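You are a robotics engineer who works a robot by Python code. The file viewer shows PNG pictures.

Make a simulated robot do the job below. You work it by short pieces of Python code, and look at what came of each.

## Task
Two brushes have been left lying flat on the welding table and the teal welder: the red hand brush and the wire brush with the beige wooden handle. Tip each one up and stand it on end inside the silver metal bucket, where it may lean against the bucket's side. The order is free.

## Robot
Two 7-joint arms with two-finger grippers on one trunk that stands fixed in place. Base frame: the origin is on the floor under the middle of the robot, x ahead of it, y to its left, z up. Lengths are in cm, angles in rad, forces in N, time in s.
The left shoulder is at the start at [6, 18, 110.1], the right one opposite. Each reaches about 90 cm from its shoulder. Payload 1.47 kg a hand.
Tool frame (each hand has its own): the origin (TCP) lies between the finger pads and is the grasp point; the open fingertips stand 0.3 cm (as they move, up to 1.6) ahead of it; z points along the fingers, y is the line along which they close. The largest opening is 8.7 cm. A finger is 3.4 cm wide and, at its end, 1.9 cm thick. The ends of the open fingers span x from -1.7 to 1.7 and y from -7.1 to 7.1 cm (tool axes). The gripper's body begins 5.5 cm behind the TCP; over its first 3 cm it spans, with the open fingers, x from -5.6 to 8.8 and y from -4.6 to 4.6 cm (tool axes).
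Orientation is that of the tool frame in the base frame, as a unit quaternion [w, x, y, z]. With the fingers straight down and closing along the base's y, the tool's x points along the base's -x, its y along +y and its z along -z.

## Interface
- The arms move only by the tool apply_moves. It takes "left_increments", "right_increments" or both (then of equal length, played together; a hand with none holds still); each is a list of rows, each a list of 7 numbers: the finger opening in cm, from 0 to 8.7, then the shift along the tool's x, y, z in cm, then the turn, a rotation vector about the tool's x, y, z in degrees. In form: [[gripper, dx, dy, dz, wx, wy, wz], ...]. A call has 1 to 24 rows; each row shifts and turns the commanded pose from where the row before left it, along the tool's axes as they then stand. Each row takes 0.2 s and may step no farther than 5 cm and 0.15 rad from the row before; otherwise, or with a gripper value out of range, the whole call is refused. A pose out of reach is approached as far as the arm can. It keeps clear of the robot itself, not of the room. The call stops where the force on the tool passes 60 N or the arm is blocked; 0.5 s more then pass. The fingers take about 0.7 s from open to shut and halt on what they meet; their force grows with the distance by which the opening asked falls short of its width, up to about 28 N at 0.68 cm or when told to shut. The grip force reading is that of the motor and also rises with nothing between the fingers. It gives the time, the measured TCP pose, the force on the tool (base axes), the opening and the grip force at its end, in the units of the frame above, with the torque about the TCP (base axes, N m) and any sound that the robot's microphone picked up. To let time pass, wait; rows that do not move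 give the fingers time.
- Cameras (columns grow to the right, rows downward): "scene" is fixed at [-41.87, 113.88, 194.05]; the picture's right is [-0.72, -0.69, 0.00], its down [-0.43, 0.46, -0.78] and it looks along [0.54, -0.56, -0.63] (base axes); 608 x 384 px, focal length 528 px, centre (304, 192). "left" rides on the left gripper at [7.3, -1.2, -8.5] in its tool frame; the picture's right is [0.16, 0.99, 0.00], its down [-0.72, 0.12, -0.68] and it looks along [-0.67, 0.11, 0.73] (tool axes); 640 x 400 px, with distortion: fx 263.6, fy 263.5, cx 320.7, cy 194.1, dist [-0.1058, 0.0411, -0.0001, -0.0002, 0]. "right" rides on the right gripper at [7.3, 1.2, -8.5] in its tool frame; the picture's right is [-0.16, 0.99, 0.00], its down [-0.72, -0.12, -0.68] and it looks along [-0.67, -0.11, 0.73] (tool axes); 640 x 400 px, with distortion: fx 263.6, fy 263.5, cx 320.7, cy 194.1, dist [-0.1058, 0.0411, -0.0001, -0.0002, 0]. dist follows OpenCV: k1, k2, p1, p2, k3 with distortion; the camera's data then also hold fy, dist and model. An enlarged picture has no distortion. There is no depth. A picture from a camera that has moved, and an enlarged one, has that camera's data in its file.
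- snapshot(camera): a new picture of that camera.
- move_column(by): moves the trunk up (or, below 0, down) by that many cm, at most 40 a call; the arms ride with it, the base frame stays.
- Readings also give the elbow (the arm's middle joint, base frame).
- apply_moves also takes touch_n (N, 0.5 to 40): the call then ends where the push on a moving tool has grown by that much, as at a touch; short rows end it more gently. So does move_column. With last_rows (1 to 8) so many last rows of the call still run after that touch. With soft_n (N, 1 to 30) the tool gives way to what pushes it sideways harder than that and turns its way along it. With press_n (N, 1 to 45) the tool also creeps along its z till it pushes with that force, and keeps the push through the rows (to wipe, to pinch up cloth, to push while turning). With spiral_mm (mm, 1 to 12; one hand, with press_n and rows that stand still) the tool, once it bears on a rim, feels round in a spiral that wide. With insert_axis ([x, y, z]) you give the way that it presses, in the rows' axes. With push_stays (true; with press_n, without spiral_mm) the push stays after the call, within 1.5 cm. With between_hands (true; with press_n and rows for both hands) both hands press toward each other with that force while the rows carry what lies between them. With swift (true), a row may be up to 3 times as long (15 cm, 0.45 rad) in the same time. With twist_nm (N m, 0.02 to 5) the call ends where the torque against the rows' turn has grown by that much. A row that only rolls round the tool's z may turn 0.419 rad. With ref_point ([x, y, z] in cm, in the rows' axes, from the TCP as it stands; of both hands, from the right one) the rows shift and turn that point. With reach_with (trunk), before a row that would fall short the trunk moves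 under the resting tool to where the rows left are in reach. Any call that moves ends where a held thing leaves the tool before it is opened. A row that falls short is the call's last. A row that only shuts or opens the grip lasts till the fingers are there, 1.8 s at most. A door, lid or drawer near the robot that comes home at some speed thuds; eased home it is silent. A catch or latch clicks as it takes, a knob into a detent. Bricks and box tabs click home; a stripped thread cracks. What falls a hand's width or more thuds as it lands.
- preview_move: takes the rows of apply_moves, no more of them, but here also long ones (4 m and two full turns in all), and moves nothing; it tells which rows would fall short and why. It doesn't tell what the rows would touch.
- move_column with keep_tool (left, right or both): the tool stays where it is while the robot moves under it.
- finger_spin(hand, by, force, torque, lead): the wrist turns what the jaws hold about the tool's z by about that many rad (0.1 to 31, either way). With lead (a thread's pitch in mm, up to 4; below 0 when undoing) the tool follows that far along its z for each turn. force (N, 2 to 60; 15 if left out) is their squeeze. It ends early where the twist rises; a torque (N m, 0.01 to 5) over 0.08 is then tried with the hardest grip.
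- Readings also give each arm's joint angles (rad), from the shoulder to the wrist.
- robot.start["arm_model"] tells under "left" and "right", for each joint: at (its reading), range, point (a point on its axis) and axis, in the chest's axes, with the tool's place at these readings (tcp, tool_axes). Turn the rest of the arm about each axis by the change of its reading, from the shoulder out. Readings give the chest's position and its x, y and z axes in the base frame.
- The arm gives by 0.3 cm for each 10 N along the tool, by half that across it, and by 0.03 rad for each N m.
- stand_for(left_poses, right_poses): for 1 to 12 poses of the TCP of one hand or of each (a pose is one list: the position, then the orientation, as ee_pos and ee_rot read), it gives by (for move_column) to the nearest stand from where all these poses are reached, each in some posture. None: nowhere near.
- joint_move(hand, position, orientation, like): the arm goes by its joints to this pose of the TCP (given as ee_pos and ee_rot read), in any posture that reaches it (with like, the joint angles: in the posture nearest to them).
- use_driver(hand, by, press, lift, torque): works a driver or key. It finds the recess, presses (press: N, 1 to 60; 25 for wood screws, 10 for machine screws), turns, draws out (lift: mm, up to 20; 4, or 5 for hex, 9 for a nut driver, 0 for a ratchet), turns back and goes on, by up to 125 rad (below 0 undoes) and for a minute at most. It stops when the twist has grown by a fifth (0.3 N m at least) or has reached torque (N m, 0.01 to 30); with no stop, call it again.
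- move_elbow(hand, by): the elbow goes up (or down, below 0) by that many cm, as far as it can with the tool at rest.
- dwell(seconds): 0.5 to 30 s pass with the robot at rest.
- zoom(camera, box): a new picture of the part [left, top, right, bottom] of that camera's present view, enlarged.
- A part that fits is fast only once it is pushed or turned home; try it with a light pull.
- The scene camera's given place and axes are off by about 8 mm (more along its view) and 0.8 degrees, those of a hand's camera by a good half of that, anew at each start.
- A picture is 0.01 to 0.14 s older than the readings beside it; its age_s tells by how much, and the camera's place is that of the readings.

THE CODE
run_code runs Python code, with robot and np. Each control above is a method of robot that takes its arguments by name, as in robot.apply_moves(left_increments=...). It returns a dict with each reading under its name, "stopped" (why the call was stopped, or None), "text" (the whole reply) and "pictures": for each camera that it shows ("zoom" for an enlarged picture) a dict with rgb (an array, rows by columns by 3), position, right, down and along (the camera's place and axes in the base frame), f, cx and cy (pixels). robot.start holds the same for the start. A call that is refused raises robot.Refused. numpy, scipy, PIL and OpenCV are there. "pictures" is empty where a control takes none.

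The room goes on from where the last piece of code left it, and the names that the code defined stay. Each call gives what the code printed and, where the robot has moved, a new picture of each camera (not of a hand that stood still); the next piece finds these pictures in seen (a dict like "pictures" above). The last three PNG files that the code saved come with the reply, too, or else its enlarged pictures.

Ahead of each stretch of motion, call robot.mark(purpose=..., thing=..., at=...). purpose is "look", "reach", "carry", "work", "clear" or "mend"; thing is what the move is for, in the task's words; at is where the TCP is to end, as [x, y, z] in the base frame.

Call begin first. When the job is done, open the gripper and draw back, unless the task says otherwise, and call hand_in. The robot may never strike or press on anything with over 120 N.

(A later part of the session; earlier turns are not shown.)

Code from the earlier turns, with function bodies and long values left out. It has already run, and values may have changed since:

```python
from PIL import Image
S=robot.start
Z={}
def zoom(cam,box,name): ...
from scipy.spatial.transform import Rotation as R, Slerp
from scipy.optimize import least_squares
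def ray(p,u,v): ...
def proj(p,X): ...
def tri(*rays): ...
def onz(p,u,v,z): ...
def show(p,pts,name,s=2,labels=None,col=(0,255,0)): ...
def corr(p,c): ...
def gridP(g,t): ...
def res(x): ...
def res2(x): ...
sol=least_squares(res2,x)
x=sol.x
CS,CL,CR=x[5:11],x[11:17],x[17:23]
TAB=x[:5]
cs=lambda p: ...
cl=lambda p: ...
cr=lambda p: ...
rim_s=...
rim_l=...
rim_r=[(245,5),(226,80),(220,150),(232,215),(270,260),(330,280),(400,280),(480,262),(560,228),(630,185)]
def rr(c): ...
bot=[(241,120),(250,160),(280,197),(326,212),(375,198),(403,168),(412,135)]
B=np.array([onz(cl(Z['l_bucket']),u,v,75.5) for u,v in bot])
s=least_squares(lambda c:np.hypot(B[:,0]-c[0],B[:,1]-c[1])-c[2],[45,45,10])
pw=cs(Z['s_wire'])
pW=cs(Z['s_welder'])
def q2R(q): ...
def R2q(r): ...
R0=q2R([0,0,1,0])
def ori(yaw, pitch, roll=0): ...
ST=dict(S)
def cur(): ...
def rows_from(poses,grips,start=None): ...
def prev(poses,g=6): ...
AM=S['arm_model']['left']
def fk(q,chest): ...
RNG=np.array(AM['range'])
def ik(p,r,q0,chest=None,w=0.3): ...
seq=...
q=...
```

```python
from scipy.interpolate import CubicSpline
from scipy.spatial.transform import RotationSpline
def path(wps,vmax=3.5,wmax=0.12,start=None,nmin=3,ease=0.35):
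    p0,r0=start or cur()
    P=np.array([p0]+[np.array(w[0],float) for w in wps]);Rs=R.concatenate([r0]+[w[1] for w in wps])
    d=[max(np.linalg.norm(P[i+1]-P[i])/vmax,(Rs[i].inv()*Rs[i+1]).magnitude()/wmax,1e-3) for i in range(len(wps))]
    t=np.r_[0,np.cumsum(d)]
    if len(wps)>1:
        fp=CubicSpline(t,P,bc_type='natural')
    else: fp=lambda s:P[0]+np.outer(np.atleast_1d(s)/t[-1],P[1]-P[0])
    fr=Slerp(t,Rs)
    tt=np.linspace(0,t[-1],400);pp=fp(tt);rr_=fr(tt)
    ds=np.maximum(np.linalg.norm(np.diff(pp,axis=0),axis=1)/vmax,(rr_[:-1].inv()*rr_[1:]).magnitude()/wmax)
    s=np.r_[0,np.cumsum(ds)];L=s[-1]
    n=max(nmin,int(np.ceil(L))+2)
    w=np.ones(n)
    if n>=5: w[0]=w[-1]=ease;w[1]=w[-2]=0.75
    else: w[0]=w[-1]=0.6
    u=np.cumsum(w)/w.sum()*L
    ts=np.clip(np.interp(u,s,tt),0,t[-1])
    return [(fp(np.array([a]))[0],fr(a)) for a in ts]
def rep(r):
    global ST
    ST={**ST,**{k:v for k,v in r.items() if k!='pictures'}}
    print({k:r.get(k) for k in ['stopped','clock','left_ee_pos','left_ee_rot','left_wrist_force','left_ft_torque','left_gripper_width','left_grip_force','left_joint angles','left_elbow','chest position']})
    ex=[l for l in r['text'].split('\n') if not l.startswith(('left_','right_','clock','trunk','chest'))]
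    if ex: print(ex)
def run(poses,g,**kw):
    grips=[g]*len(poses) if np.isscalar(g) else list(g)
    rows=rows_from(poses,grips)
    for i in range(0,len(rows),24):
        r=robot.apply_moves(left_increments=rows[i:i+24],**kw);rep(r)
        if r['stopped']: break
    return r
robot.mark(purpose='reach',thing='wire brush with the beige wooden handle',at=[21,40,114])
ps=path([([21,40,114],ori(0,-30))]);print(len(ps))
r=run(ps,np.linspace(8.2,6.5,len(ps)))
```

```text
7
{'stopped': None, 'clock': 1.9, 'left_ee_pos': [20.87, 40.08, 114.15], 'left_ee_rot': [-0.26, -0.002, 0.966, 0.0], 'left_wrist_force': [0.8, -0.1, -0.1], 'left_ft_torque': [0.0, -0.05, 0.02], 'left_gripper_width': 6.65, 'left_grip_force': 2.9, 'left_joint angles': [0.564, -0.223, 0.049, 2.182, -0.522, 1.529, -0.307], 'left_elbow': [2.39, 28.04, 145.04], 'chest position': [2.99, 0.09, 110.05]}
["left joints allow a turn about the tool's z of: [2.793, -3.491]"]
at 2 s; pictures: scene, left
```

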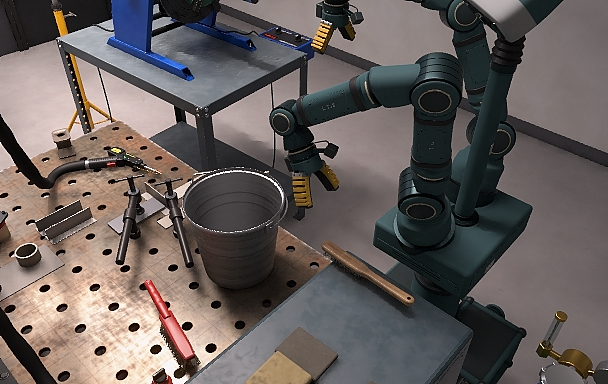

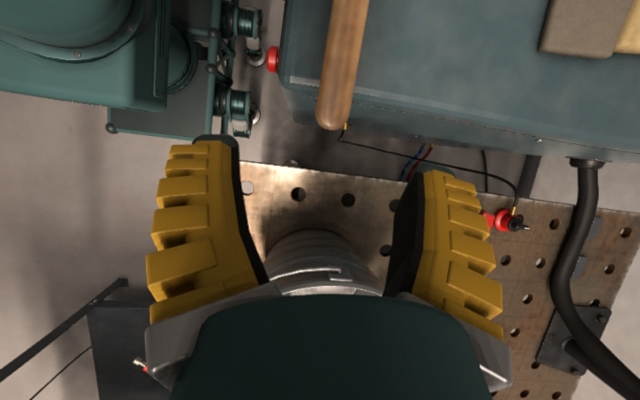

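```python
L1=seen['left'];print({k:v for k,v in L1.items() if k!='rgb'})
zoom('left',[240,0,440,150],'l1_wire')
zoom('left',[420,0,640,240],'l1_right')
zoom('left',[440,140,640,400],'l1_cable')
```

```text
{'position': array([ 18.95,  38.74, 125.21]), 'right': array([-0.1373,  0.9873,  0.0801]), 'down': array([0.9675, 0.1164, 0.2245]), 'along': array([ 0.2124,  0.1083, -0.9712]), 'f': 263.6, 'cx': 320.7, 'cy': 194.1, 'fy': 263.5, 'dist': array([-1.058e-01,  4.110e-02, -1.000e-04, -2.000e-04,  0.000e+00]), 'model': 'radial', 'age_s': 0.044}
l1_wire {'position': array([ 18.95,  38.74, 125.21]), 'right': array([-0.1373,  0.9873,  0.0801]), 'down': array([0.9675, 0.1164, 0.2245]), 'along': array([ 0.2124,  0.1083, -0.9712]), 'f': 644.3, 'cx': 268.9, 'cy': 504.9, 'age_s': 0.044, 'rgb': (397, 640, 3)}
l1_right {'position': array([ 18.95,  38.74, 125.21]), 'right': array([-0.1373,  0.9873,  0.0801]), 'down': array([0.9675, 0.1164, 0.2245]), 'along': array([ 0.2124,  0.1083, -0.9712]), 'f': 406.4, 'cx': 88.6, 'cy': 321.2, 'age_s': 0.044, 'rgb': (397, 640, 3)}
l1_cable {'position': array([ 18.95,  38.74, 125.21]), 'right': array([-0.1373,  0.9873,  0.0801]), 'down': array([0.9675, 0.1164, 0.2245]), 'along': array([ 0.2124,  0.1083, -0.9712]), 'f': 375.8, 'cx': 130.2, 'cy': 82.0, 'age_s': 0.044, 'rgb': (397, 640, 3)}
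at 2 s; pictures: l1_wire.png, l1_right.png, l1_cable.png
```

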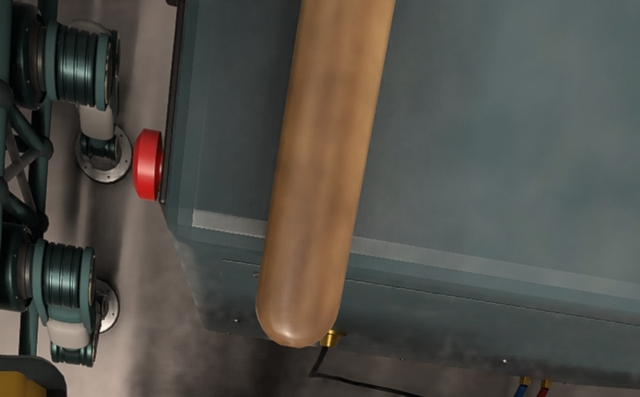

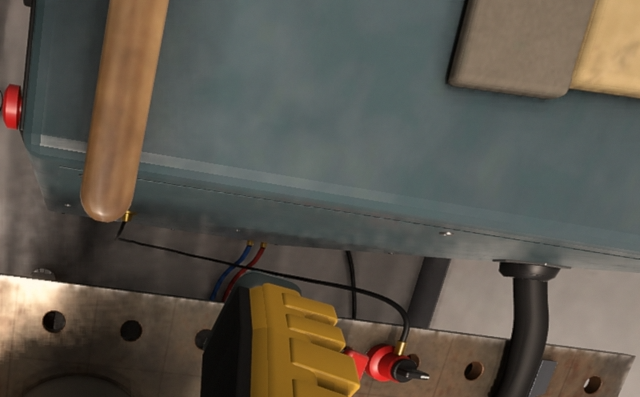

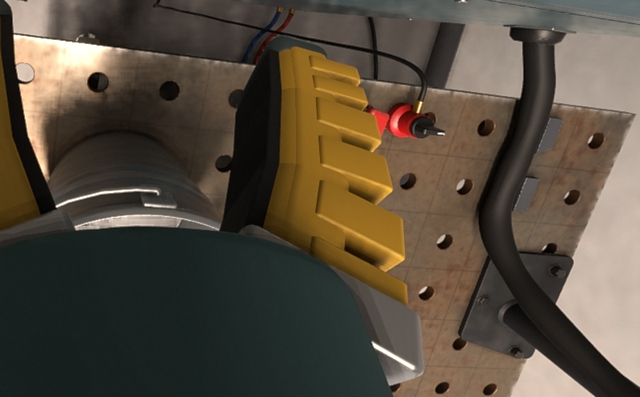

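```python
a=cl(Z['l1_wire']);b=cs(Z['s_wire1'])
print('head ball centre',tri(ray(a,298,306),ray(b,160,124)))
print('welder top corner',tri(ray(a,193,224),ray(b,322,170)))
print('pad corner',tri(ray(cl(Z['l1_right']),451,82),ray(cs(Z['s_welder']),233,273)))
# check the grid in the new view
hl1={(0,0):(247,187),(0,1):(298,194),(0,2):(348,200),(1,3):(386,250),(0,7):(555,224),(1,7):(541,262.5),(2,7):(526,298),(3,7):(514,332),(0,9):(624,232),(1,9):(609,266)}
print((proj(cl(L1),gridP(list(hl1.keys()),TAB))-np.array(list(hl1.values()))).round(1))
for z in [99,100,101,102,103]:
    e=[onz(a,u,v,z) for u,v in [(301,2),(396,2),(258,290),(341,295),(296,347)]]
    print(z,np.array(e)[:,:2].tolist(),'| scene',onz(b,160,124,z),onz(cs(Z['s_wire2']),420,278,z))
```

```text
head ball centre (array([ 16.59,  41.68, 100.68]), [0.05, 0.05])
welder top corner (array([13.6 , 37.22, 97.35]), [0.2, 0.2])
pad corner (array([ 6.16, 62.71, 98.57]), [0.09, 0.09])
[[-0.1  0.4]
 [ 0.5 -0.5]
 [ 0.5 -0.7]
 [ 0.4 -0.3]
 [-0.7 -0.6]
 [-0.3 -0.3]
 [ 1.8  0.3]
 [ 1.3 -0.1]
 [ 1.4 -0.2]
 [ 0.2  2.6]]
99 [[6.09, 40.39], [5.48, 43.79], [16.03, 40.2], [15.73, 43.47], [17.95, 42.0]] | scene [17.69 40.41 99.  ] [-7.46 40.48 99.  ]
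100 [[6.58, 40.33], [5.98, 43.6], [16.14, 40.15], [15.85, 43.29], [17.99, 41.88]] | scene [ 17.06  41.18 100.  ] [ -7.82  41.25 100.  ]
101 [[7.06, 40.27], [6.49, 43.41], [16.24, 40.09], [15.97, 43.11], [18.02, 41.75]] | scene [ 16.43  41.96 101.  ] [ -8.18  42.03 101.  ]
102 [[7.55, 40.21], [7.0, 43.22], [16.35, 40.04], [16.09, 42.93], [18.05, 41.63]] | scene [ 15.81  42.73 102.  ] [ -8.53  42.8  102.  ]
103 [[8.03, 40.14], [7.51, 43.03], [16.46, 39.99], [16.2, 42.75], [18.08, 41.51]] | scene [ 15.18  43.51 103.  ] [ -8.89  43.58 103.  ]
at 2 s; pictures: none, as the robot has not moved
```

```python
GW=(np.array([13.0,41.75,100.7]),ori(-0.5,-40))
robot.mark(purpose='reach',thing='wire brush with the beige wooden handle',at=GW[0].tolist())
ps=path([([16.5,41.6,106.5],ori(-0.5,-38)),GW],vmax=3.0);print(len(ps))
pv=robot.preview_move(left_increments=rows_from(ps,[6]*len(ps)));print(pv['text'])
if 'every row' in pv['text']:
    r=run(ps,6.0)
```

```text
8
every row is in reach
{'stopped': None, 'clock': 3.9, 'left_ee_pos': [13.07, 41.7, 100.34], 'left_ee_rot': [-0.34, 0.007, 0.94, -0.001], 'left_wrist_force': [-0.5, 0.0, 0.0], 'left_ft_torque': [0.0, 0.01, 0.01], 'left_gripper_width': 6.16, 'left_grip_force': 3.7, 'left_joint angles': [0.696, 0.002, -0.119, 2.447, -0.784, 1.162, -0.201], 'left_elbow': [8.54, 33.05, 143.42], 'chest position': [3.0, 0.11, 110.05]}
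["left joints allow a turn about the tool's z of: [2.793, -3.142]"]
at 4 s; pictures: scene, left
```

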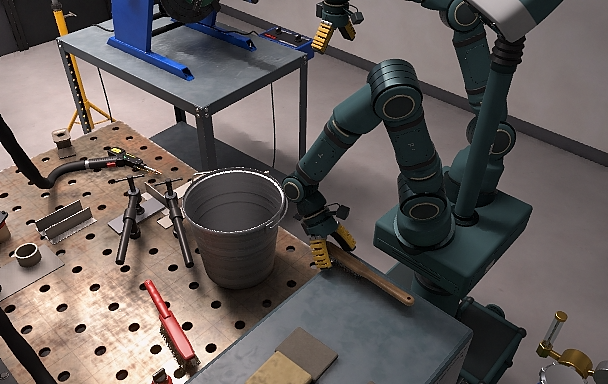

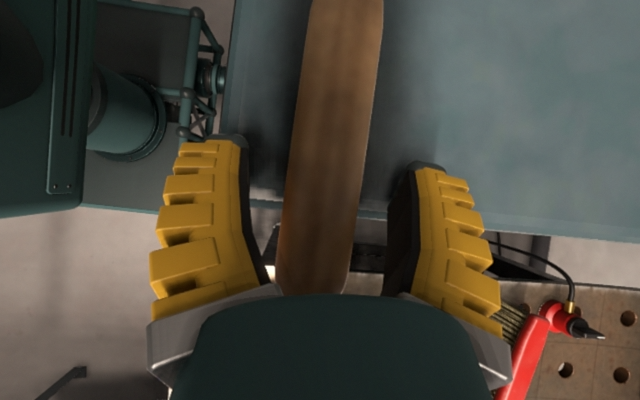

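```python
L2=seen['left'];c2=cl(L2)
for z in [100.3,100.7,101.2]:
    print(z,[onz(c2,u,v,z)[:2].tolist() for u,v in [(303,50),(381,50),(290,160),(365,160),(279,250),(353,250)]])
zoom('scene',[290,200,380,290],'s_g1')
```

```text
100.3 [[7.14, 40.21], [6.56, 43.62], [11.91, 40.19], [11.52, 43.43], [15.82, 40.12], [15.55, 43.38]]
100.7 [[7.34, 40.22], [6.77, 43.51], [11.94, 40.2], [11.56, 43.33], [15.71, 40.13], [15.45, 43.27]]
101.2 [[7.58, 40.23], [7.05, 43.37], [11.97, 40.21], [11.61, 43.2], [15.58, 40.15], [15.32, 43.14]]
s_g1 {'position': array([-41.87, 113.88, 194.05]), 'right': array([-0.7237, -0.6901,  0.    ]), 'down': array([-0.4341,  0.4552, -0.7774]), 'along': array([ 0.5365, -0.5626, -0.629 ]), 'f': 2250.7, 'cx': 171.7, 'cy': -34.1, 'age_s': 0.118, 'rgb': (384, 608, 3)}
at 4 s; pictures: s_g1.png
```

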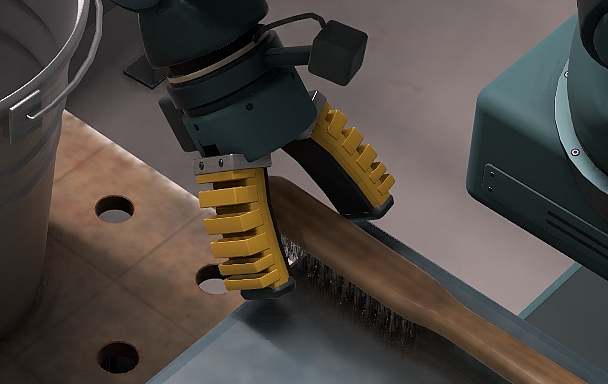

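```python
robot.mark(purpose='reach',thing='wire brush with the beige wooden handle',at=ST['left_ee_pos'])
r=robot.apply_moves(left_increments=[[0,0,0,0,0,0,0]]);rep(r)
zoom('scene',[290,200,430,320],'s_g2')
```

```text
{'stopped': None, 'clock': 4.7, 'left_ee_pos': [13.03, 41.78, 100.61], 'left_ee_rot': [-0.344, 0.005, 0.939, 0.003], 'left_wrist_force': [1.5, -0.3, 4.3], 'left_ft_torque': [0.08, -0.01, -0.07], 'left_gripper_width': 2.28, 'left_grip_force': 30.2, 'left_joint angles': [0.693, 0.0, -0.115, 2.445, -0.785, 1.171, -0.192], 'left_elbow': [8.68, 32.72, 143.58], 'chest position': [3.0, 0.07, 110.06]}
["left joints allow a turn about the tool's z of: [2.793, -3.142]"]
s_g2 {'position': array([-41.87, 113.88, 194.05]), 'right': array([-0.7237, -0.6901,  0.    ]), 'down': array([-0.4341,  0.4552, -0.7774]), 'along': array([ 0.5365, -0.5626, -0.629 ]), 'f': 1688.1, 'cx': 124.8, 'cy': -25.6, 'age_s': 0.121, 'rgb': (384, 608, 3)}
at 5 s; pictures: scene, left, s_g2.png
```

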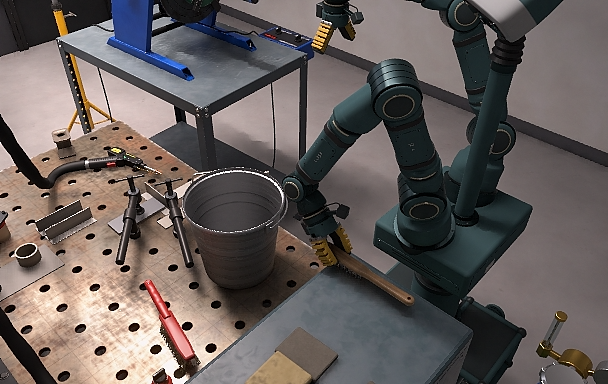

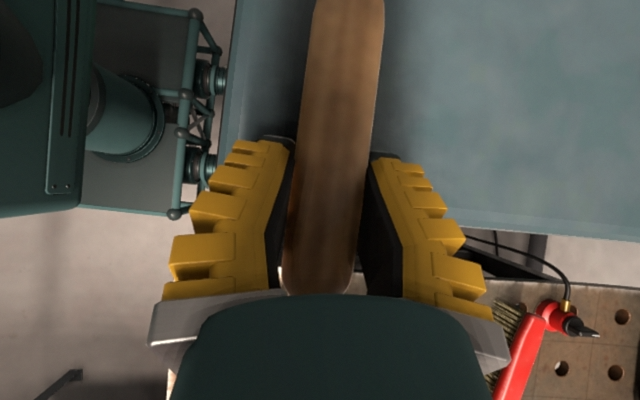

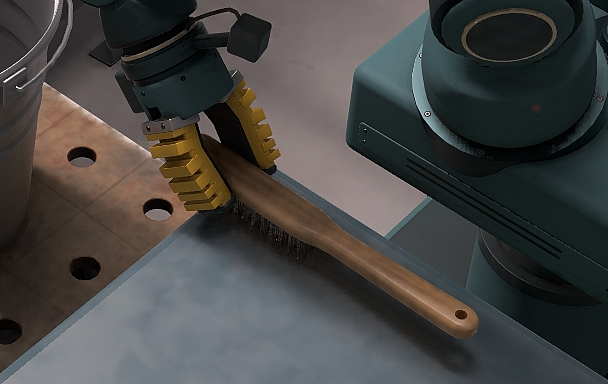

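```python
pg,rg=cur()
def to_tool(X): return rg.inv().apply(np.array(X,float)-pg)
tailW=onz(cs(Z['s_g2']),463,322,100.7);print('tail ball',tailW)
WB={'tail':to_tool([-9.2,41.95,100.7]),'head':to_tool([18.0,41.75,100.7]),'br_top':to_tool([16.8,41.75,97.35]),'br_low':to_tool([5.5,41.8,97.35])}
print(WB)
p=zoom('scene',[175,160,295,240],'s_rim')
Image.fromarray(Z['l_bucket']['rgb']).resize((1280,794),Image.LANCZOS).save('lb2.png')
th=np.linspace(0,2*np.pi,24,endpoint=False)
def circ(c,r,z): return np.c_[c[0]+r*np.cos(th),c[1]+r*np.sin(th),np.full(len(th),z)]
C=circ([46.9,45.35],13.1,100.5)
show(Z['s_rim'],proj(cs(Z['s_rim']),C)-0.5,'s_rim_o');show(Z['l_bucket'],proj(cl(Z['l_bucket']),C)-0.5,'l_rim_o')
```

```text
tail ball [ -7.91  41.73 100.7 ]
{'tail': array([17.02753436, -0.08441337, 14.29216036]), 'head': array([-3.73567818,  0.02712068, -3.27930983]), 'br_top': array([-4.9838295 ,  0.0060279 ,  0.05298268]), 'br_low': array([ 3.64182156, -0.07339392,  7.35259471])}
s_rim {'position': array([-41.87, 113.88, 194.05]), 'right': array([-0.7237, -0.6901,  0.    ]), 'down': array([-0.4341,  0.4552, -0.7774]), 'along': array([ 0.5365, -0.5626, -0.629 ]), 'f': 2532.1, 'cx': 635.2, 'cy': 153.6, 'age_s': 0.121, 'rgb': (384, 608, 3)}
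at 5 s; pictures: lb2.png, s_rim_o.png, l_rim_o.png
```

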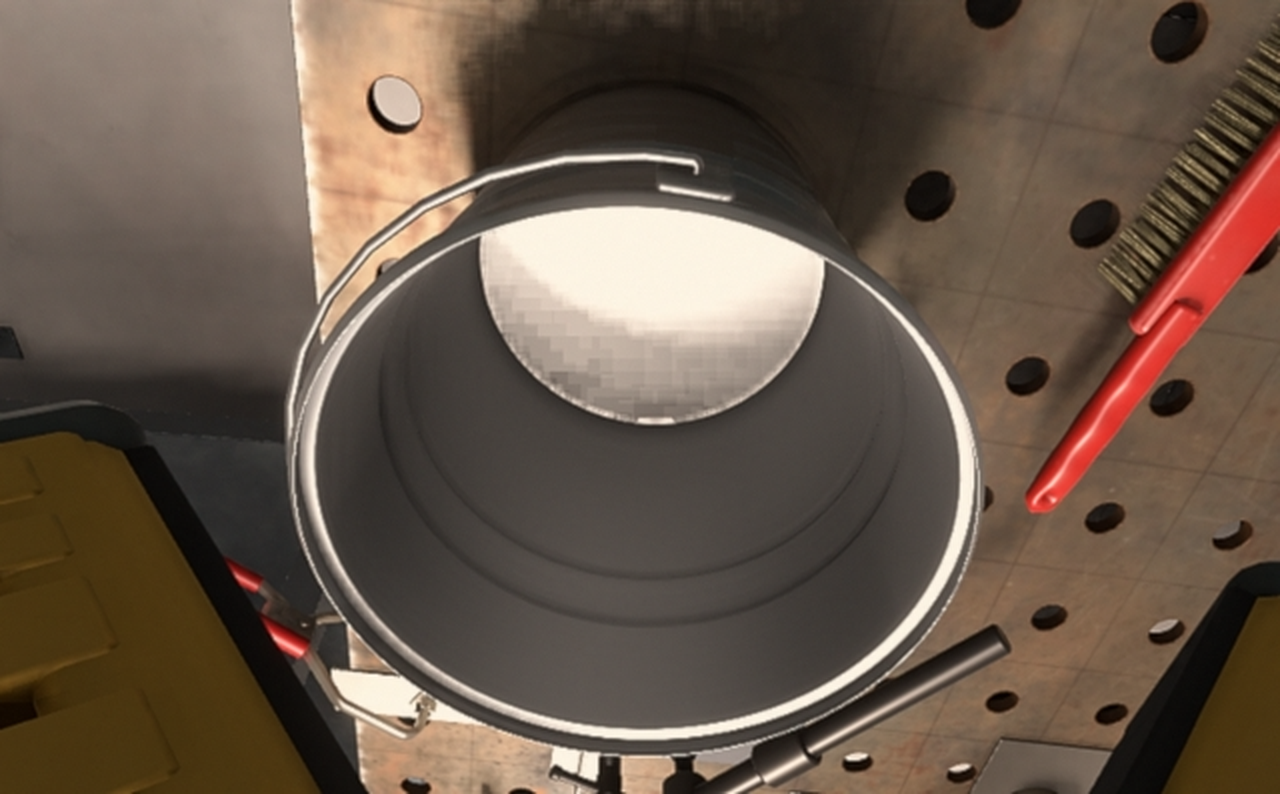

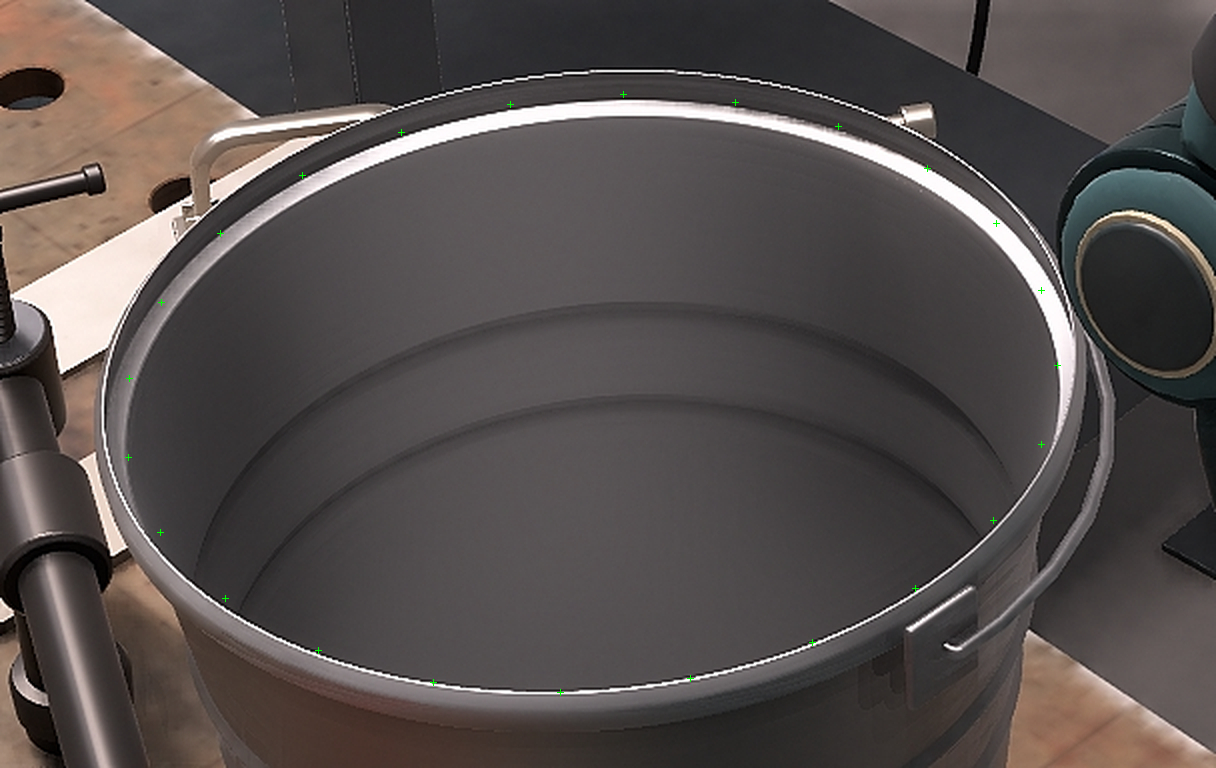

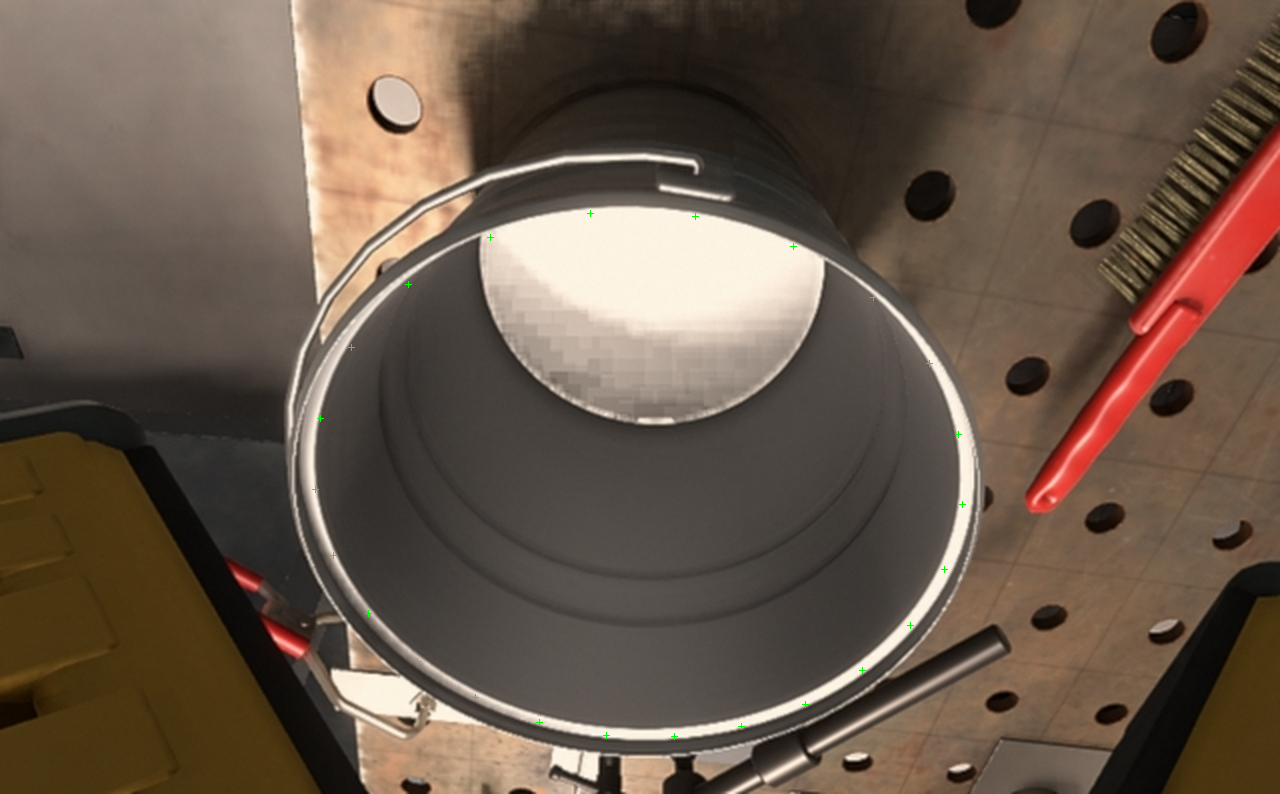

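```python
BC=np.array([46.85,45.35])
def by_point(pt_tool,X,r): return (np.array(X,float)-r.apply(pt_tool),r)
psiW=8
footW=BC+3.8*np.array([np.cos(np.radians(psiW)),np.sin(np.radians(psiW))])
RW=ori(psiW,37.7)
wps=[(pg+[0.8,0,4.5],ori(-0.5,-40)),
     by_point(WB['tail'],[0,42,107],ori(0,-25)),
     by_point(WB['tail'],[18,42.5,107],ori(2,-3)),
     by_point(WB['tail'],[36,44,106.5],ori(6,22)),
     by_point(WB['tail'],[46.5,45.3,102.5],ori(psiW,35)),
     by_point(WB['tail'],[footW[0]-1.2,footW[1]-0.2,93],RW)]
ps=path(wps,vmax=3.6,wmax=0.11);print(len(ps))
q=np.array(ST['left_joint angles'])
fin=by_point(WB['tail'],[*footW,75.6],RW)
for p,r_ in ps+path([fin],start=ps[-1]):
    q,e=ik(p,r_,q)
    print(p.round(1),'tail',(p+r_.apply(WB['tail'])).round(1),'br',(p+r_.apply(WB['br_top'])).round(1),q.round(2),round(e,2))
rows=rows_from(ps,[0]*len(ps));print(np.max([np.linalg.norm(a[1:4]) for a in rows]),np.max([np.linalg.norm(a[4:]) for a in rows]))
print(robot.preview_move(left_increments=rows[:24])['text'])
```

```text
20
[ 13.2  41.8 101.8] tail [ -9.1  41.9 101.9] br [16.9 41.7 98.6] [ 0.69 -0.03 -0.11  2.44 -0.77  1.21 -0.21] 0.0
[ 13.6  41.8 104.4] tail [ -8.6  41.9 104.4] br [ 17.4  41.7 101.1] [ 0.67 -0.09 -0.09  2.41 -0.73  1.29 -0.26] 0.0
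[ 15.1  41.8 107.5] tail [ -7.1  41.9 106. ] br [ 19.1  41.8 104.5] [ 0.64 -0.17 -0.07  2.35 -0.67  1.36 -0.32] 0.0
[ 17.5  41.9 110. ] tail [ -4.4  41.9 106.7] br [ 21.8  41.9 107.4] [ 0.61 -0.21 -0.04  2.28 -0.6   1.39 -0.35] 0.0
[ 20.3  42.  112.1] tail [ -1.3  42.  107. ] br [ 24.8  42.  109.8] [ 0.58 -0.22 -0.02  2.21 -0.54  1.41 -0.36] 0.0
[ 23.3  42.2 113.8] tail [  2.2  42.  107. ] br [ 27.9  42.2 111.9] [ 0.56 -0.21  0.    2.13 -0.49  1.42 -0.36] 0.0
[ 26.4  42.4 115.4] tail [  5.9  42.  107. ] br [ 31.2  42.4 113.9] [ 0.54 -0.19  0.02  2.05 -0.45  1.42 -0.35] 0.0
[ 29.6  42.6 117. ] tail [  9.8  42.1 106.9] br [ 34.4  42.7 115.8] [ 0.52 -0.16  0.04  1.96 -0.41  1.41 -0.34] 0.0
[ 32.6  42.8 118.6] tail [ 13.8  42.3 106.8] br [ 37.6  43.  117.8] [ 0.5  -0.14  0.05  1.88 -0.37  1.39 -0.33] 0.0
[ 35.6  43.2 120.3] tail [ 17.8  42.5 107. ] br [ 40.6  43.4 120. ] [ 0.49 -0.11  0.07  1.8  -0.34  1.37 -0.32] 0.0
[ 38.2  43.6 122.1] tail [ 21.9  42.7 107. ] br [ 43.2  43.8 122.3] [ 0.48 -0.1   0.07  1.73 -0.31  1.32 -0.32] 0.0
[ 40.7  44.  123.9] tail [ 26.1  43.  107.2] br [ 45.6  44.4 124.6] [ 0.47 -0.09  0.08  1.68 -0.28  1.27 -0.31] 0.0
[ 43.2  44.5 125.3] tail [ 30.4  43.4 107.1] br [ 48.   45.  126.5] [ 0.47 -0.07  0.08  1.63 -0.25  1.2  -0.3 ] 0.0
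[ 45.8  45.1 126.1] tail [ 35.1  43.9 106.7] br [ 50.5  45.6 127.8] [ 0.46 -0.05  0.08  1.6  -0.22  1.11 -0.29] 0.0
[ 48.8  45.6 125.9] tail [ 40.1  44.5 105.5] br [ 53.2  46.1 128.1] [ 0.46 -0.02  0.08  1.59 -0.2   0.99 -0.29] 0.0
[ 51.5  46.1 124.7] tail [ 45.   45.1 103.4] br [ 55.6  46.6 127.3] [ 0.47  0.01  0.08  1.62 -0.17  0.82 -0.29] 0.0
[ 53.3  46.3 122. ] tail [ 47.9  45.5 100.4] br [ 57.3  46.9 124.8] [ 0.48  0.05  0.07  1.66 -0.16  0.69 -0.3 ] 0.0
[ 53.9  46.4 118.5] tail [48.9 45.6 96.9] br [ 57.9  47.  121.5] [ 0.49  0.08  0.06  1.73 -0.14  0.58 -0.32] 0.0
[ 54.1  46.4 115.9] tail [49.3 45.7 94.2] br [ 58.   47.  118.9] [ 0.51  0.1   0.06  1.78 -0.12  0.49 -0.35] 0.0
[ 54.1  46.4 114.7] tail [49.4 45.7 93. ] br [ 58.   47.  117.7] [ 0.52  0.11  0.06  1.8  -0.11  0.45 -0.36] 0.0
[ 54.2  46.4 113.5] tail [49.5 45.7 91.8] br [ 58.1  47.  116.6] [ 0.52  0.13  0.06  1.82 -0.11  0.42 -0.37] 0.0
[ 54.3  46.5 111. ] tail [49.7 45.7 89.3] br [ 58.3  47.  114. ] [ 0.54  0.16  0.06  1.85 -0.1   0.36 -0.39] 0.0
[ 54.6  46.5 107.7] tail [49.9 45.8 86. ] br [ 58.5  47.1 110.7] [ 0.57  0.21  0.06  1.88 -0.09  0.27 -0.42] 0.0
[ 54.8  46.5 104.3] tail [50.1 45.8 82.6] br [ 58.7  47.1 107.4] [ 0.6   0.27  0.08  1.9  -0.08  0.19 -0.44] 0.0
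[ 55.   46.6 101. ] tail [50.4 45.8 79.3] br [ 59.   47.1 104. ] [ 0.63  0.33  0.1   1.92 -0.08  0.12 -0.46] 0.0
[55.2 46.6 98.5] tail [50.5 45.9 76.8] br [ 59.1  47.2 101.5] [ 0.66  0.39  0.11  1.92 -0.09  0.06 -0.47] 0.0
[55.3 46.6 97.3] tail [50.6 45.9 75.6] br [ 59.2  47.2 100.3] [ 0.67  0.41  0.11  1.92 -0.09  0.04 -0.48] 0.0
3.4846820030883014 6.100694980805005
every row is in reach
at 5 s; pictures: scene
```

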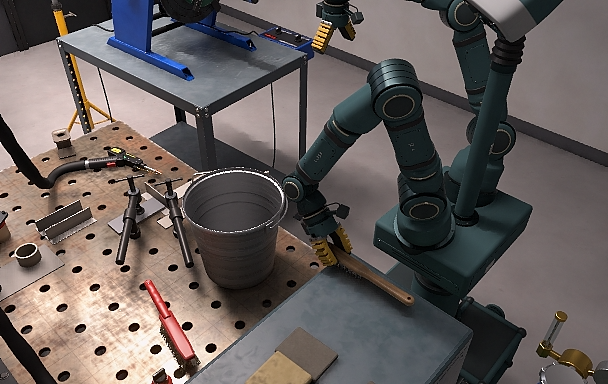

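```python
PSW=ps
robot.mark(purpose='carry',thing='wire brush with the beige wooden handle',at=fin[0].round(1).tolist())
r=run(PSW[:4],0)
p,r_=cur()
z=zoom('scene',[280,170,440,310],'s_l1')
show(z,proj(cs(z),np.array([p+r_.apply(v) for v in WB.values()]))-0.5,'s_l1o',labels=list(WB))
```

```text
{'stopped': None, 'clock': 6.1, 'left_ee_pos': [17.68, 41.99, 110.0], 'left_ee_rot': [-0.265, 0.005, 0.964, -0.002], 'left_wrist_force': [-0.7, -0.1, -0.6], 'left_ft_torque': [0.01, -0.05, 0.01], 'left_gripper_width': 2.1, 'left_grip_force': 29.7, 'left_joint angles': [0.606, -0.216, -0.051, 2.283, -0.597, 1.389, -0.358], 'left_elbow': [2.56, 28.43, 145.04], 'chest position': [2.99, 0.09, 110.05]}
["left joints allow a turn about the tool's z of: [2.618, -3.491]"]
s_l1 {'position': array([-41.87, 113.88, 194.05]), 'right': array([-0.7237, -0.6901,  0.    ]), 'down': array([-0.4341,  0.4552, -0.7774]), 'along': array([ 0.5365, -0.5626, -0.629 ]), 'f': 1446.9, 'cx': 150.4, 'cy': 60.3, 'age_s': 0.087, 'rgb': (384, 608, 3)}
at 6 s; pictures: scene, left, s_l1.png, s_l1o.png
```

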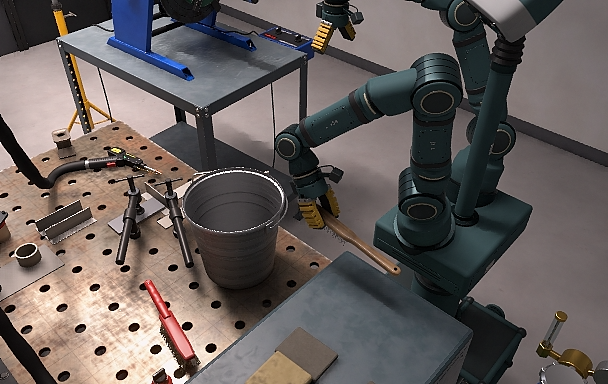

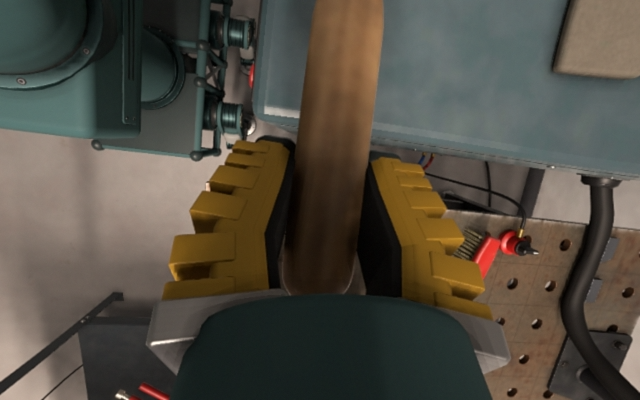

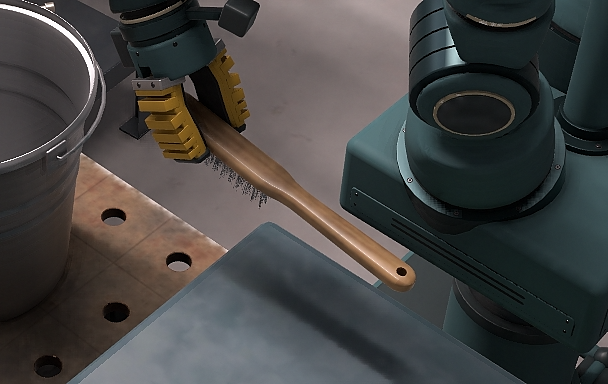

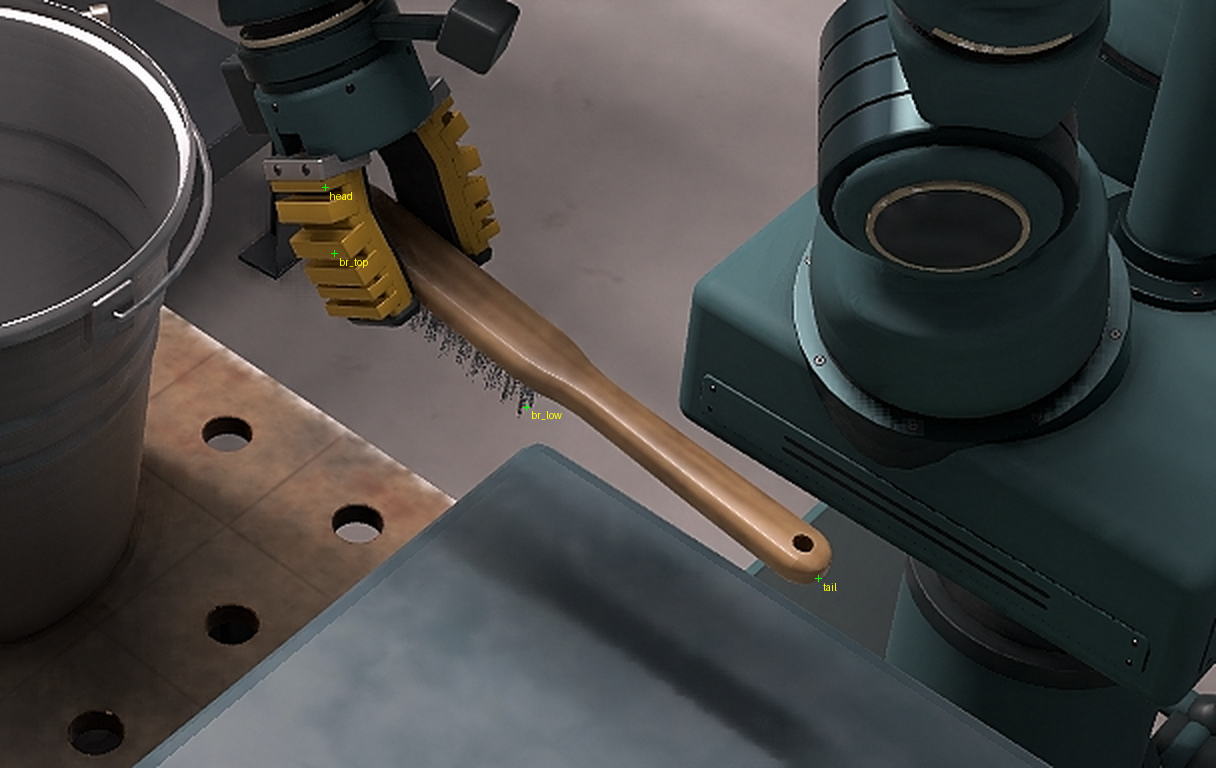

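```python
r=run(PSW[4:],0)
p,r_=cur()
z=zoom('scene',[160,90,320,260],'s_l2')
show(z,proj(cs(z),np.array([p+r_.apply(v) for v in WB.values()]))-0.5,'s_l2o',labels=list(WB))
z=zoom('right',[440,0,640,130],'r_l2')
show(z,proj(cr(z),np.array([p+r_.apply(v) for v in WB.values()]))-0.5,'r_l2o',labels=list(WB))
```

```text
{'stopped': None, 'clock': 9.6, 'left_ee_pos': [54.22, 46.32, 114.51], 'left_ee_rot': [0.319, -0.067, 0.945, 0.027], 'left_wrist_force': [-0.2, 0.0, -1.7], 'left_ft_torque': [0.0, 0.0, 0.01], 'left_gripper_width': 2.1, 'left_grip_force': 30.8, 'left_joint angles': [0.471, 0.122, 0.012, 1.799, -0.136, 0.452, -0.339], 'left_elbow': [13.49, 33.47, 142.4], 'chest position': [3.0, 0.1, 110.05]}
["left joints allow a turn about the tool's z of: [2.793, -3.491]"]
s_l2 {'position': array([-41.87, 113.88, 194.05]), 'right': array([-0.7237, -0.6901,  0.    ]), 'down': array([-0.4341,  0.4552, -0.7774]), 'along': array([ 0.5365, -0.5626, -0.629 ]), 'f': 1191.6, 'cx': 448.6, 'cy': 230.4, 'age_s': 0.117, 'rgb': (384, 608, 3)}
r_l2 {'position': array([ 38.58,   7.65, 141.28]), 'right': array([0.1586, 0.9873, 0.    ]), 'down': array([ 0.7236, -0.1162,  0.6804]), 'along': array([ 0.6718, -0.1079, -0.7328]), 'f': 735.0, 'cx': -324.9, 'cy': 580.4, 'age_s': 0.044, 'rgb': (397, 640, 3)}
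at 10 s; pictures: scene, left, s_l2o.png, r_l2.png, r_l2o.png
```

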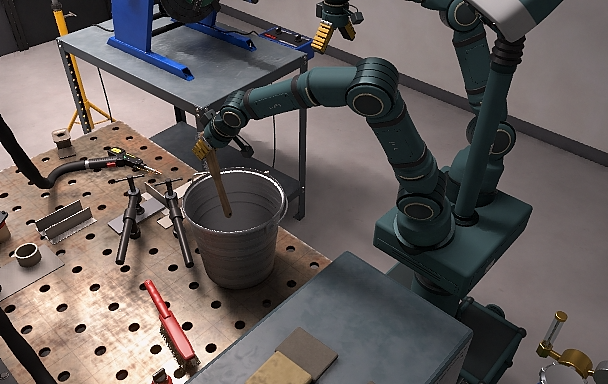

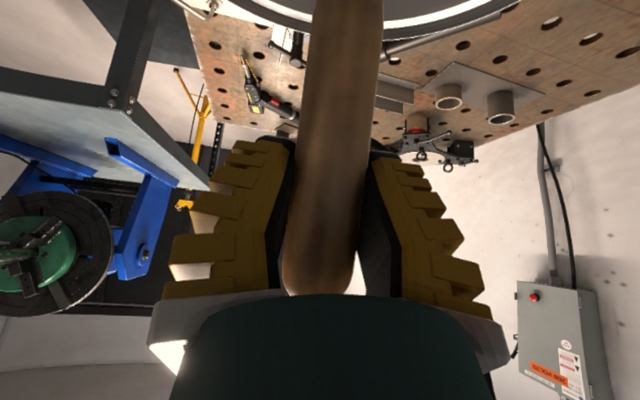

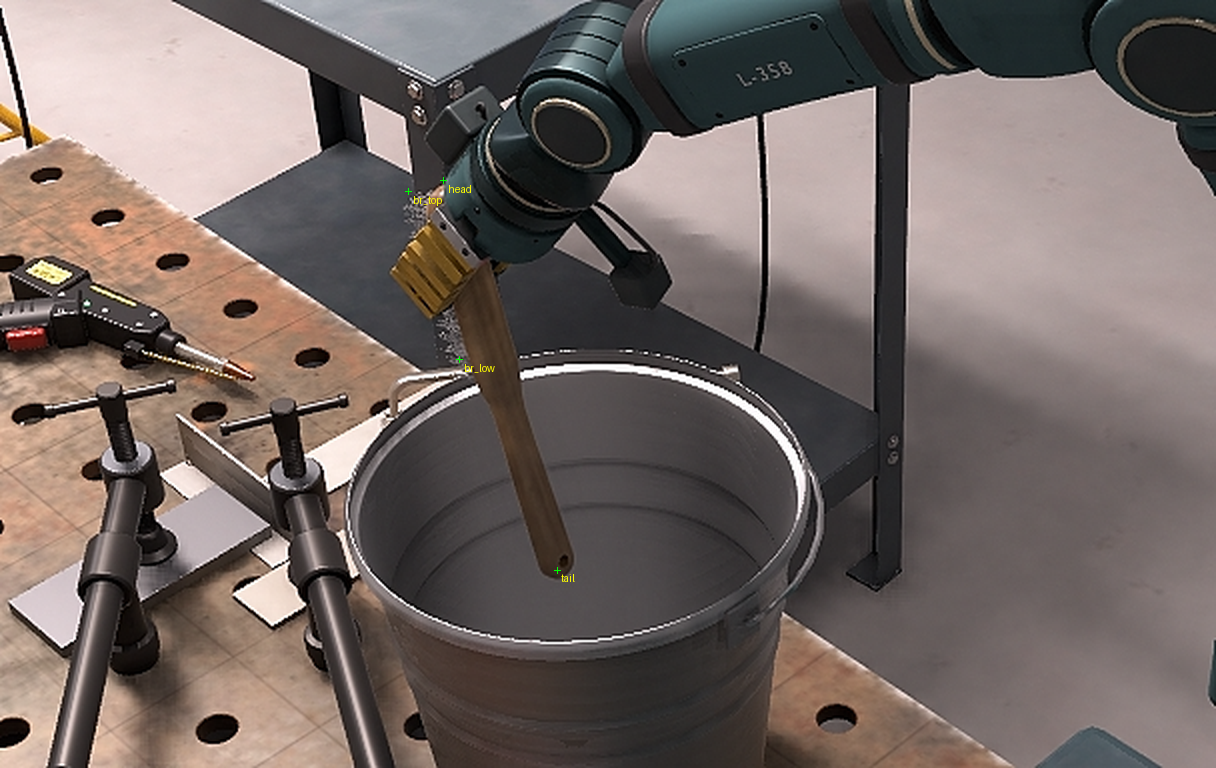

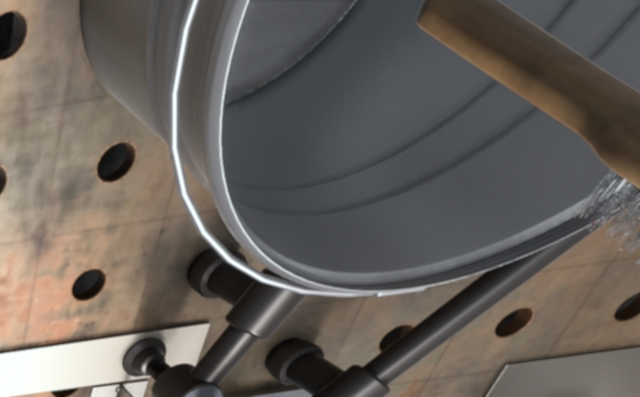

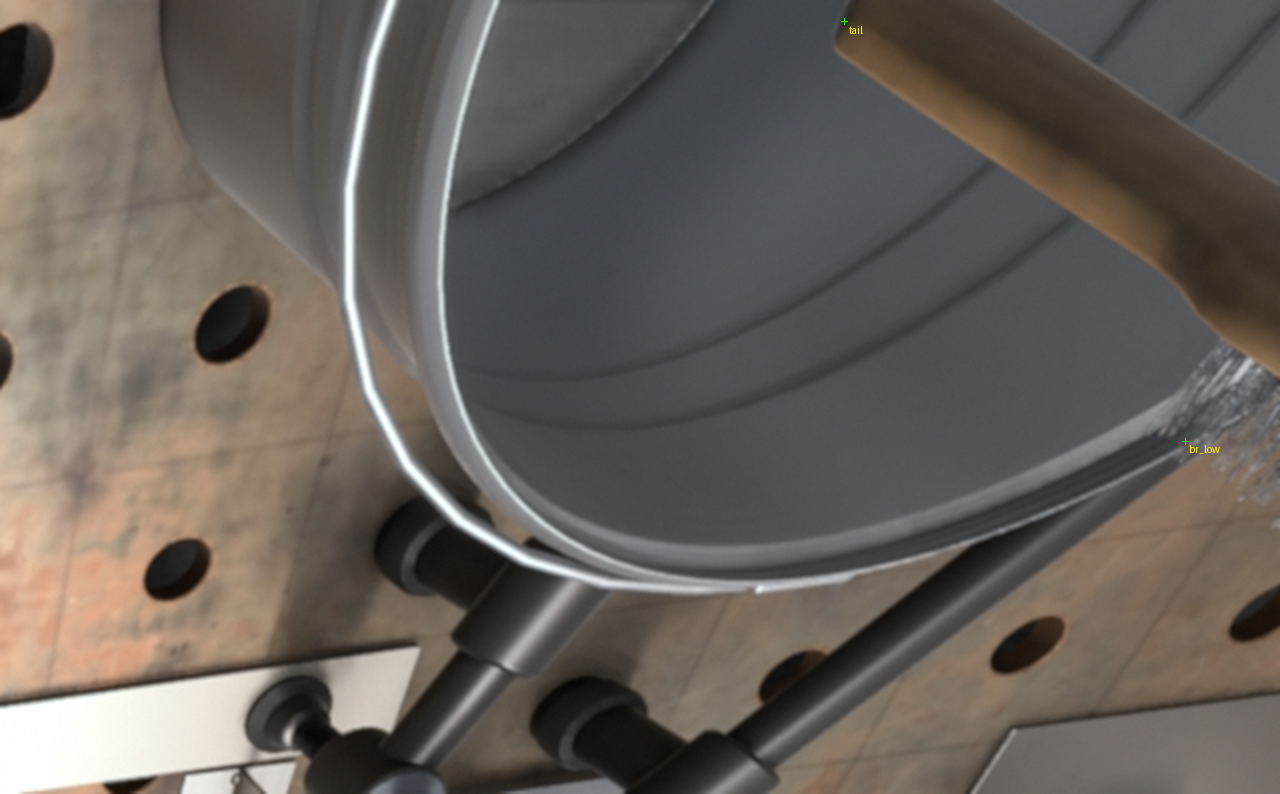

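```python
footW=BC+3.5*np.array([np.cos(np.radians(psiW)),np.sin(np.radians(psiW))])
fin=by_point(WB['tail'],[*footW,75.5],RW)
robot.mark(purpose='carry',thing='wire brush with the beige wooden handle',at=fin[0].round(1).tolist())
ps=path([by_point(WB['tail'],[*footW,78.0],RW)],vmax=3.0)
r=run(ps,0)
if not r['stopped'] and np.linalg.norm(r['left_wrist_force'])<3.5:
    ps=[by_point(WB['tail'],[*footW,z],RW) for z in np.arange(77.5,74.2,-0.35)]
    r=run(ps,0,touch_n=2.5)
p,r_=cur()
print({k:(p+r_.apply(v)).round(2) for k,v in WB.items()})
z=zoom('scene',[160,130,320,300],'s_l3')
z=zoom('right',[440,0,640,130],'r_l3')
```

```text
{'stopped': None, 'clock': 11.4, 'left_ee_pos': [54.95, 46.32, 99.5], 'left_ee_rot': [0.323, -0.066, 0.944, 0.021], 'left_wrist_force': [-0.7, -0.3, -1.4], 'left_ft_torque': [0.01, 0.0, -0.03], 'left_gripper_width': 2.1, 'left_grip_force': 29.6, 'left_joint angles': [0.649, 0.358, 0.103, 1.925, -0.033, 0.086, -0.517], 'left_elbow': [19.35, 38.28, 137.46], 'chest position': [3.01, 0.07, 110.05]}
["left joints allow a turn about the tool's z of: [3.665, -4.712]"]
{'stopped': "stopped in row 10 (left hand): the force on the tool changed by as much as was asked; the commanded pose now lies on the row's line, as far along as the tool got", 'clock': 14.1, 'left_ee_pos': [54.86, 46.75, 96.89], 'left_ee_rot': [0.323, -0.066, 0.944, 0.021], 'left_wrist_force': [0.1, 0.1, -0.1], 'left_ft_torque': [0.0, -0.01, -0.03], 'left_gripper_width': 2.1, 'left_grip_force': 29.9, 'left_joint angles': [0.7, 0.417, 0.136, 1.927, -0.04, 0.028, -0.539], 'left_elbow': [20.02, 39.45, 136.04], 'chest position': [2.98, 0.08, 110.05]}
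["left joints allow a turn about the tool's z of: [3.84, -4.887]", "stopped in row 10 (left hand): the force on the tool changed by as much as was asked; the commanded pose now lies on the row's line, as far along as the tool got"]
{'tail': array([50.22, 45.95, 75.16]), 'head': array([ 55.79,  46.92, 101.77]), 'br_top': array([58.79, 47.31, 99.9 ]), 'br_low': array([56.48, 46.88, 88.85])}
s_l3 {'position': array([-41.87, 113.88, 194.05]), 'right': array([-0.7237, -0.6901,  0.    ]), 'down': array([-0.4341,  0.4552, -0.7774]), 'along': array([ 0.5365, -0.5626, -0.629 ]), 'f': 1191.6, 'cx': 448.6, 'cy': 140.0, 'age_s': 0.111, 'rgb': (384, 608, 3)}
r_l3 {'position': array([ 38.56,   7.62, 141.29]), 'right': array([1.586e-01, 9.873e-01, 2.000e-04]), 'down': array([ 0.7235, -0.1163,  0.6805]), 'along': array([ 0.6718, -0.1078, -0.7328]), 'f': 735.0, 'cx': -324.9, 'cy': 580.4, 'age_s': 0.038, 'rgb': (397, 640, 3)}
at 14 s; pictures: scene, left, s_l3.png, r_l3.png
```

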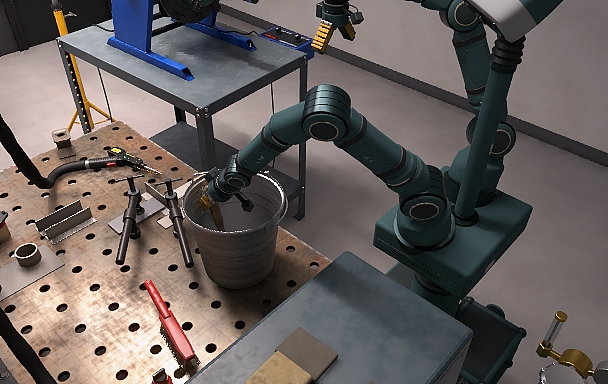

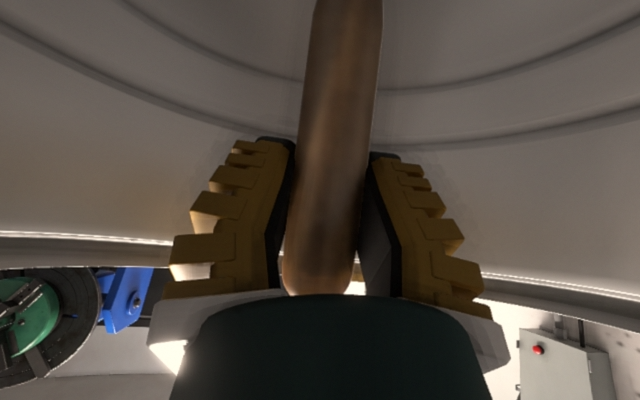

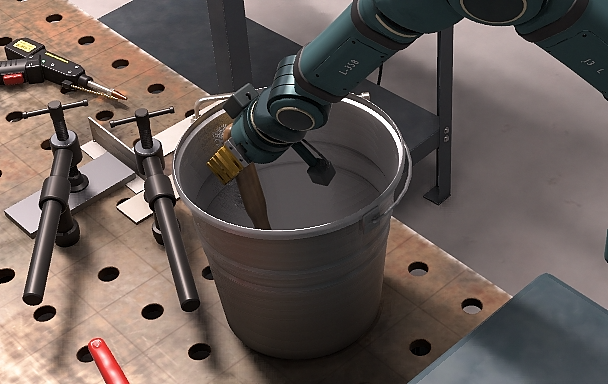

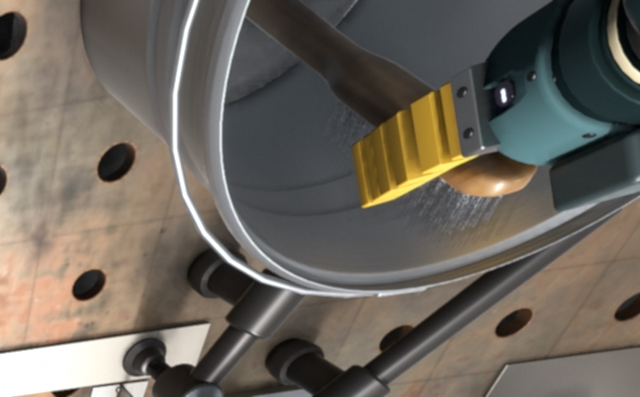

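```python
p,r_=cur()
robot.mark(purpose='clear',thing='wire brush with the beige wooden handle',at=p.tolist())
r=robot.apply_moves(left_increments=[[3.0,0,0,0,0,0,0],[4.4,0,0,0,0,0,0]]);rep(r)
z=zoom('scene',[180,150,280,250],'s_l4')
z=zoom('right',[440,0,640,130],'r_l4')
```

```text
{'stopped': None, 'clock': 15.5, 'left_ee_pos': [54.86, 46.76, 96.88], 'left_ee_rot': [0.322, -0.066, 0.944, 0.021], 'left_wrist_force': [0.1, 0.9, 0.3], 'left_ft_torque': [-0.01, 0.0, 0.01], 'left_gripper_width': 4.61, 'left_grip_force': 3.9, 'left_joint angles': [0.7, 0.417, 0.136, 1.927, -0.04, 0.028, -0.539], 'left_elbow': [20.02, 39.45, 136.04], 'chest position': [2.99, 0.09, 110.05]}
["left joints allow a turn about the tool's z of: [3.84, -4.887]"]
s_l4 {'position': array([-41.87, 113.88, 194.05]), 'right': array([-0.7237, -0.6901,  0.    ]), 'down': array([-0.4341,  0.4552, -0.7774]), 'along': array([ 0.5365, -0.5626, -0.629 ]), 'f': 2025.7, 'cx': 588.2, 'cy': 161.3, 'age_s': 0.116, 'rgb': (384, 608, 3)}
r_l4 {'position': array([ 38.57,   7.64, 141.29]), 'right': array([1.586e-01, 9.873e-01, 1.000e-04]), 'down': array([ 0.7235, -0.1163,  0.6805]), 'along': array([ 0.6718, -0.1078, -0.7328]), 'f': 735.0, 'cx': -324.9, 'cy': 580.4, 'age_s': 0.044, 'rgb': (397, 640, 3)}
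at 16 s; pictures: scene, left, s_l4.png, r_l4.png
```

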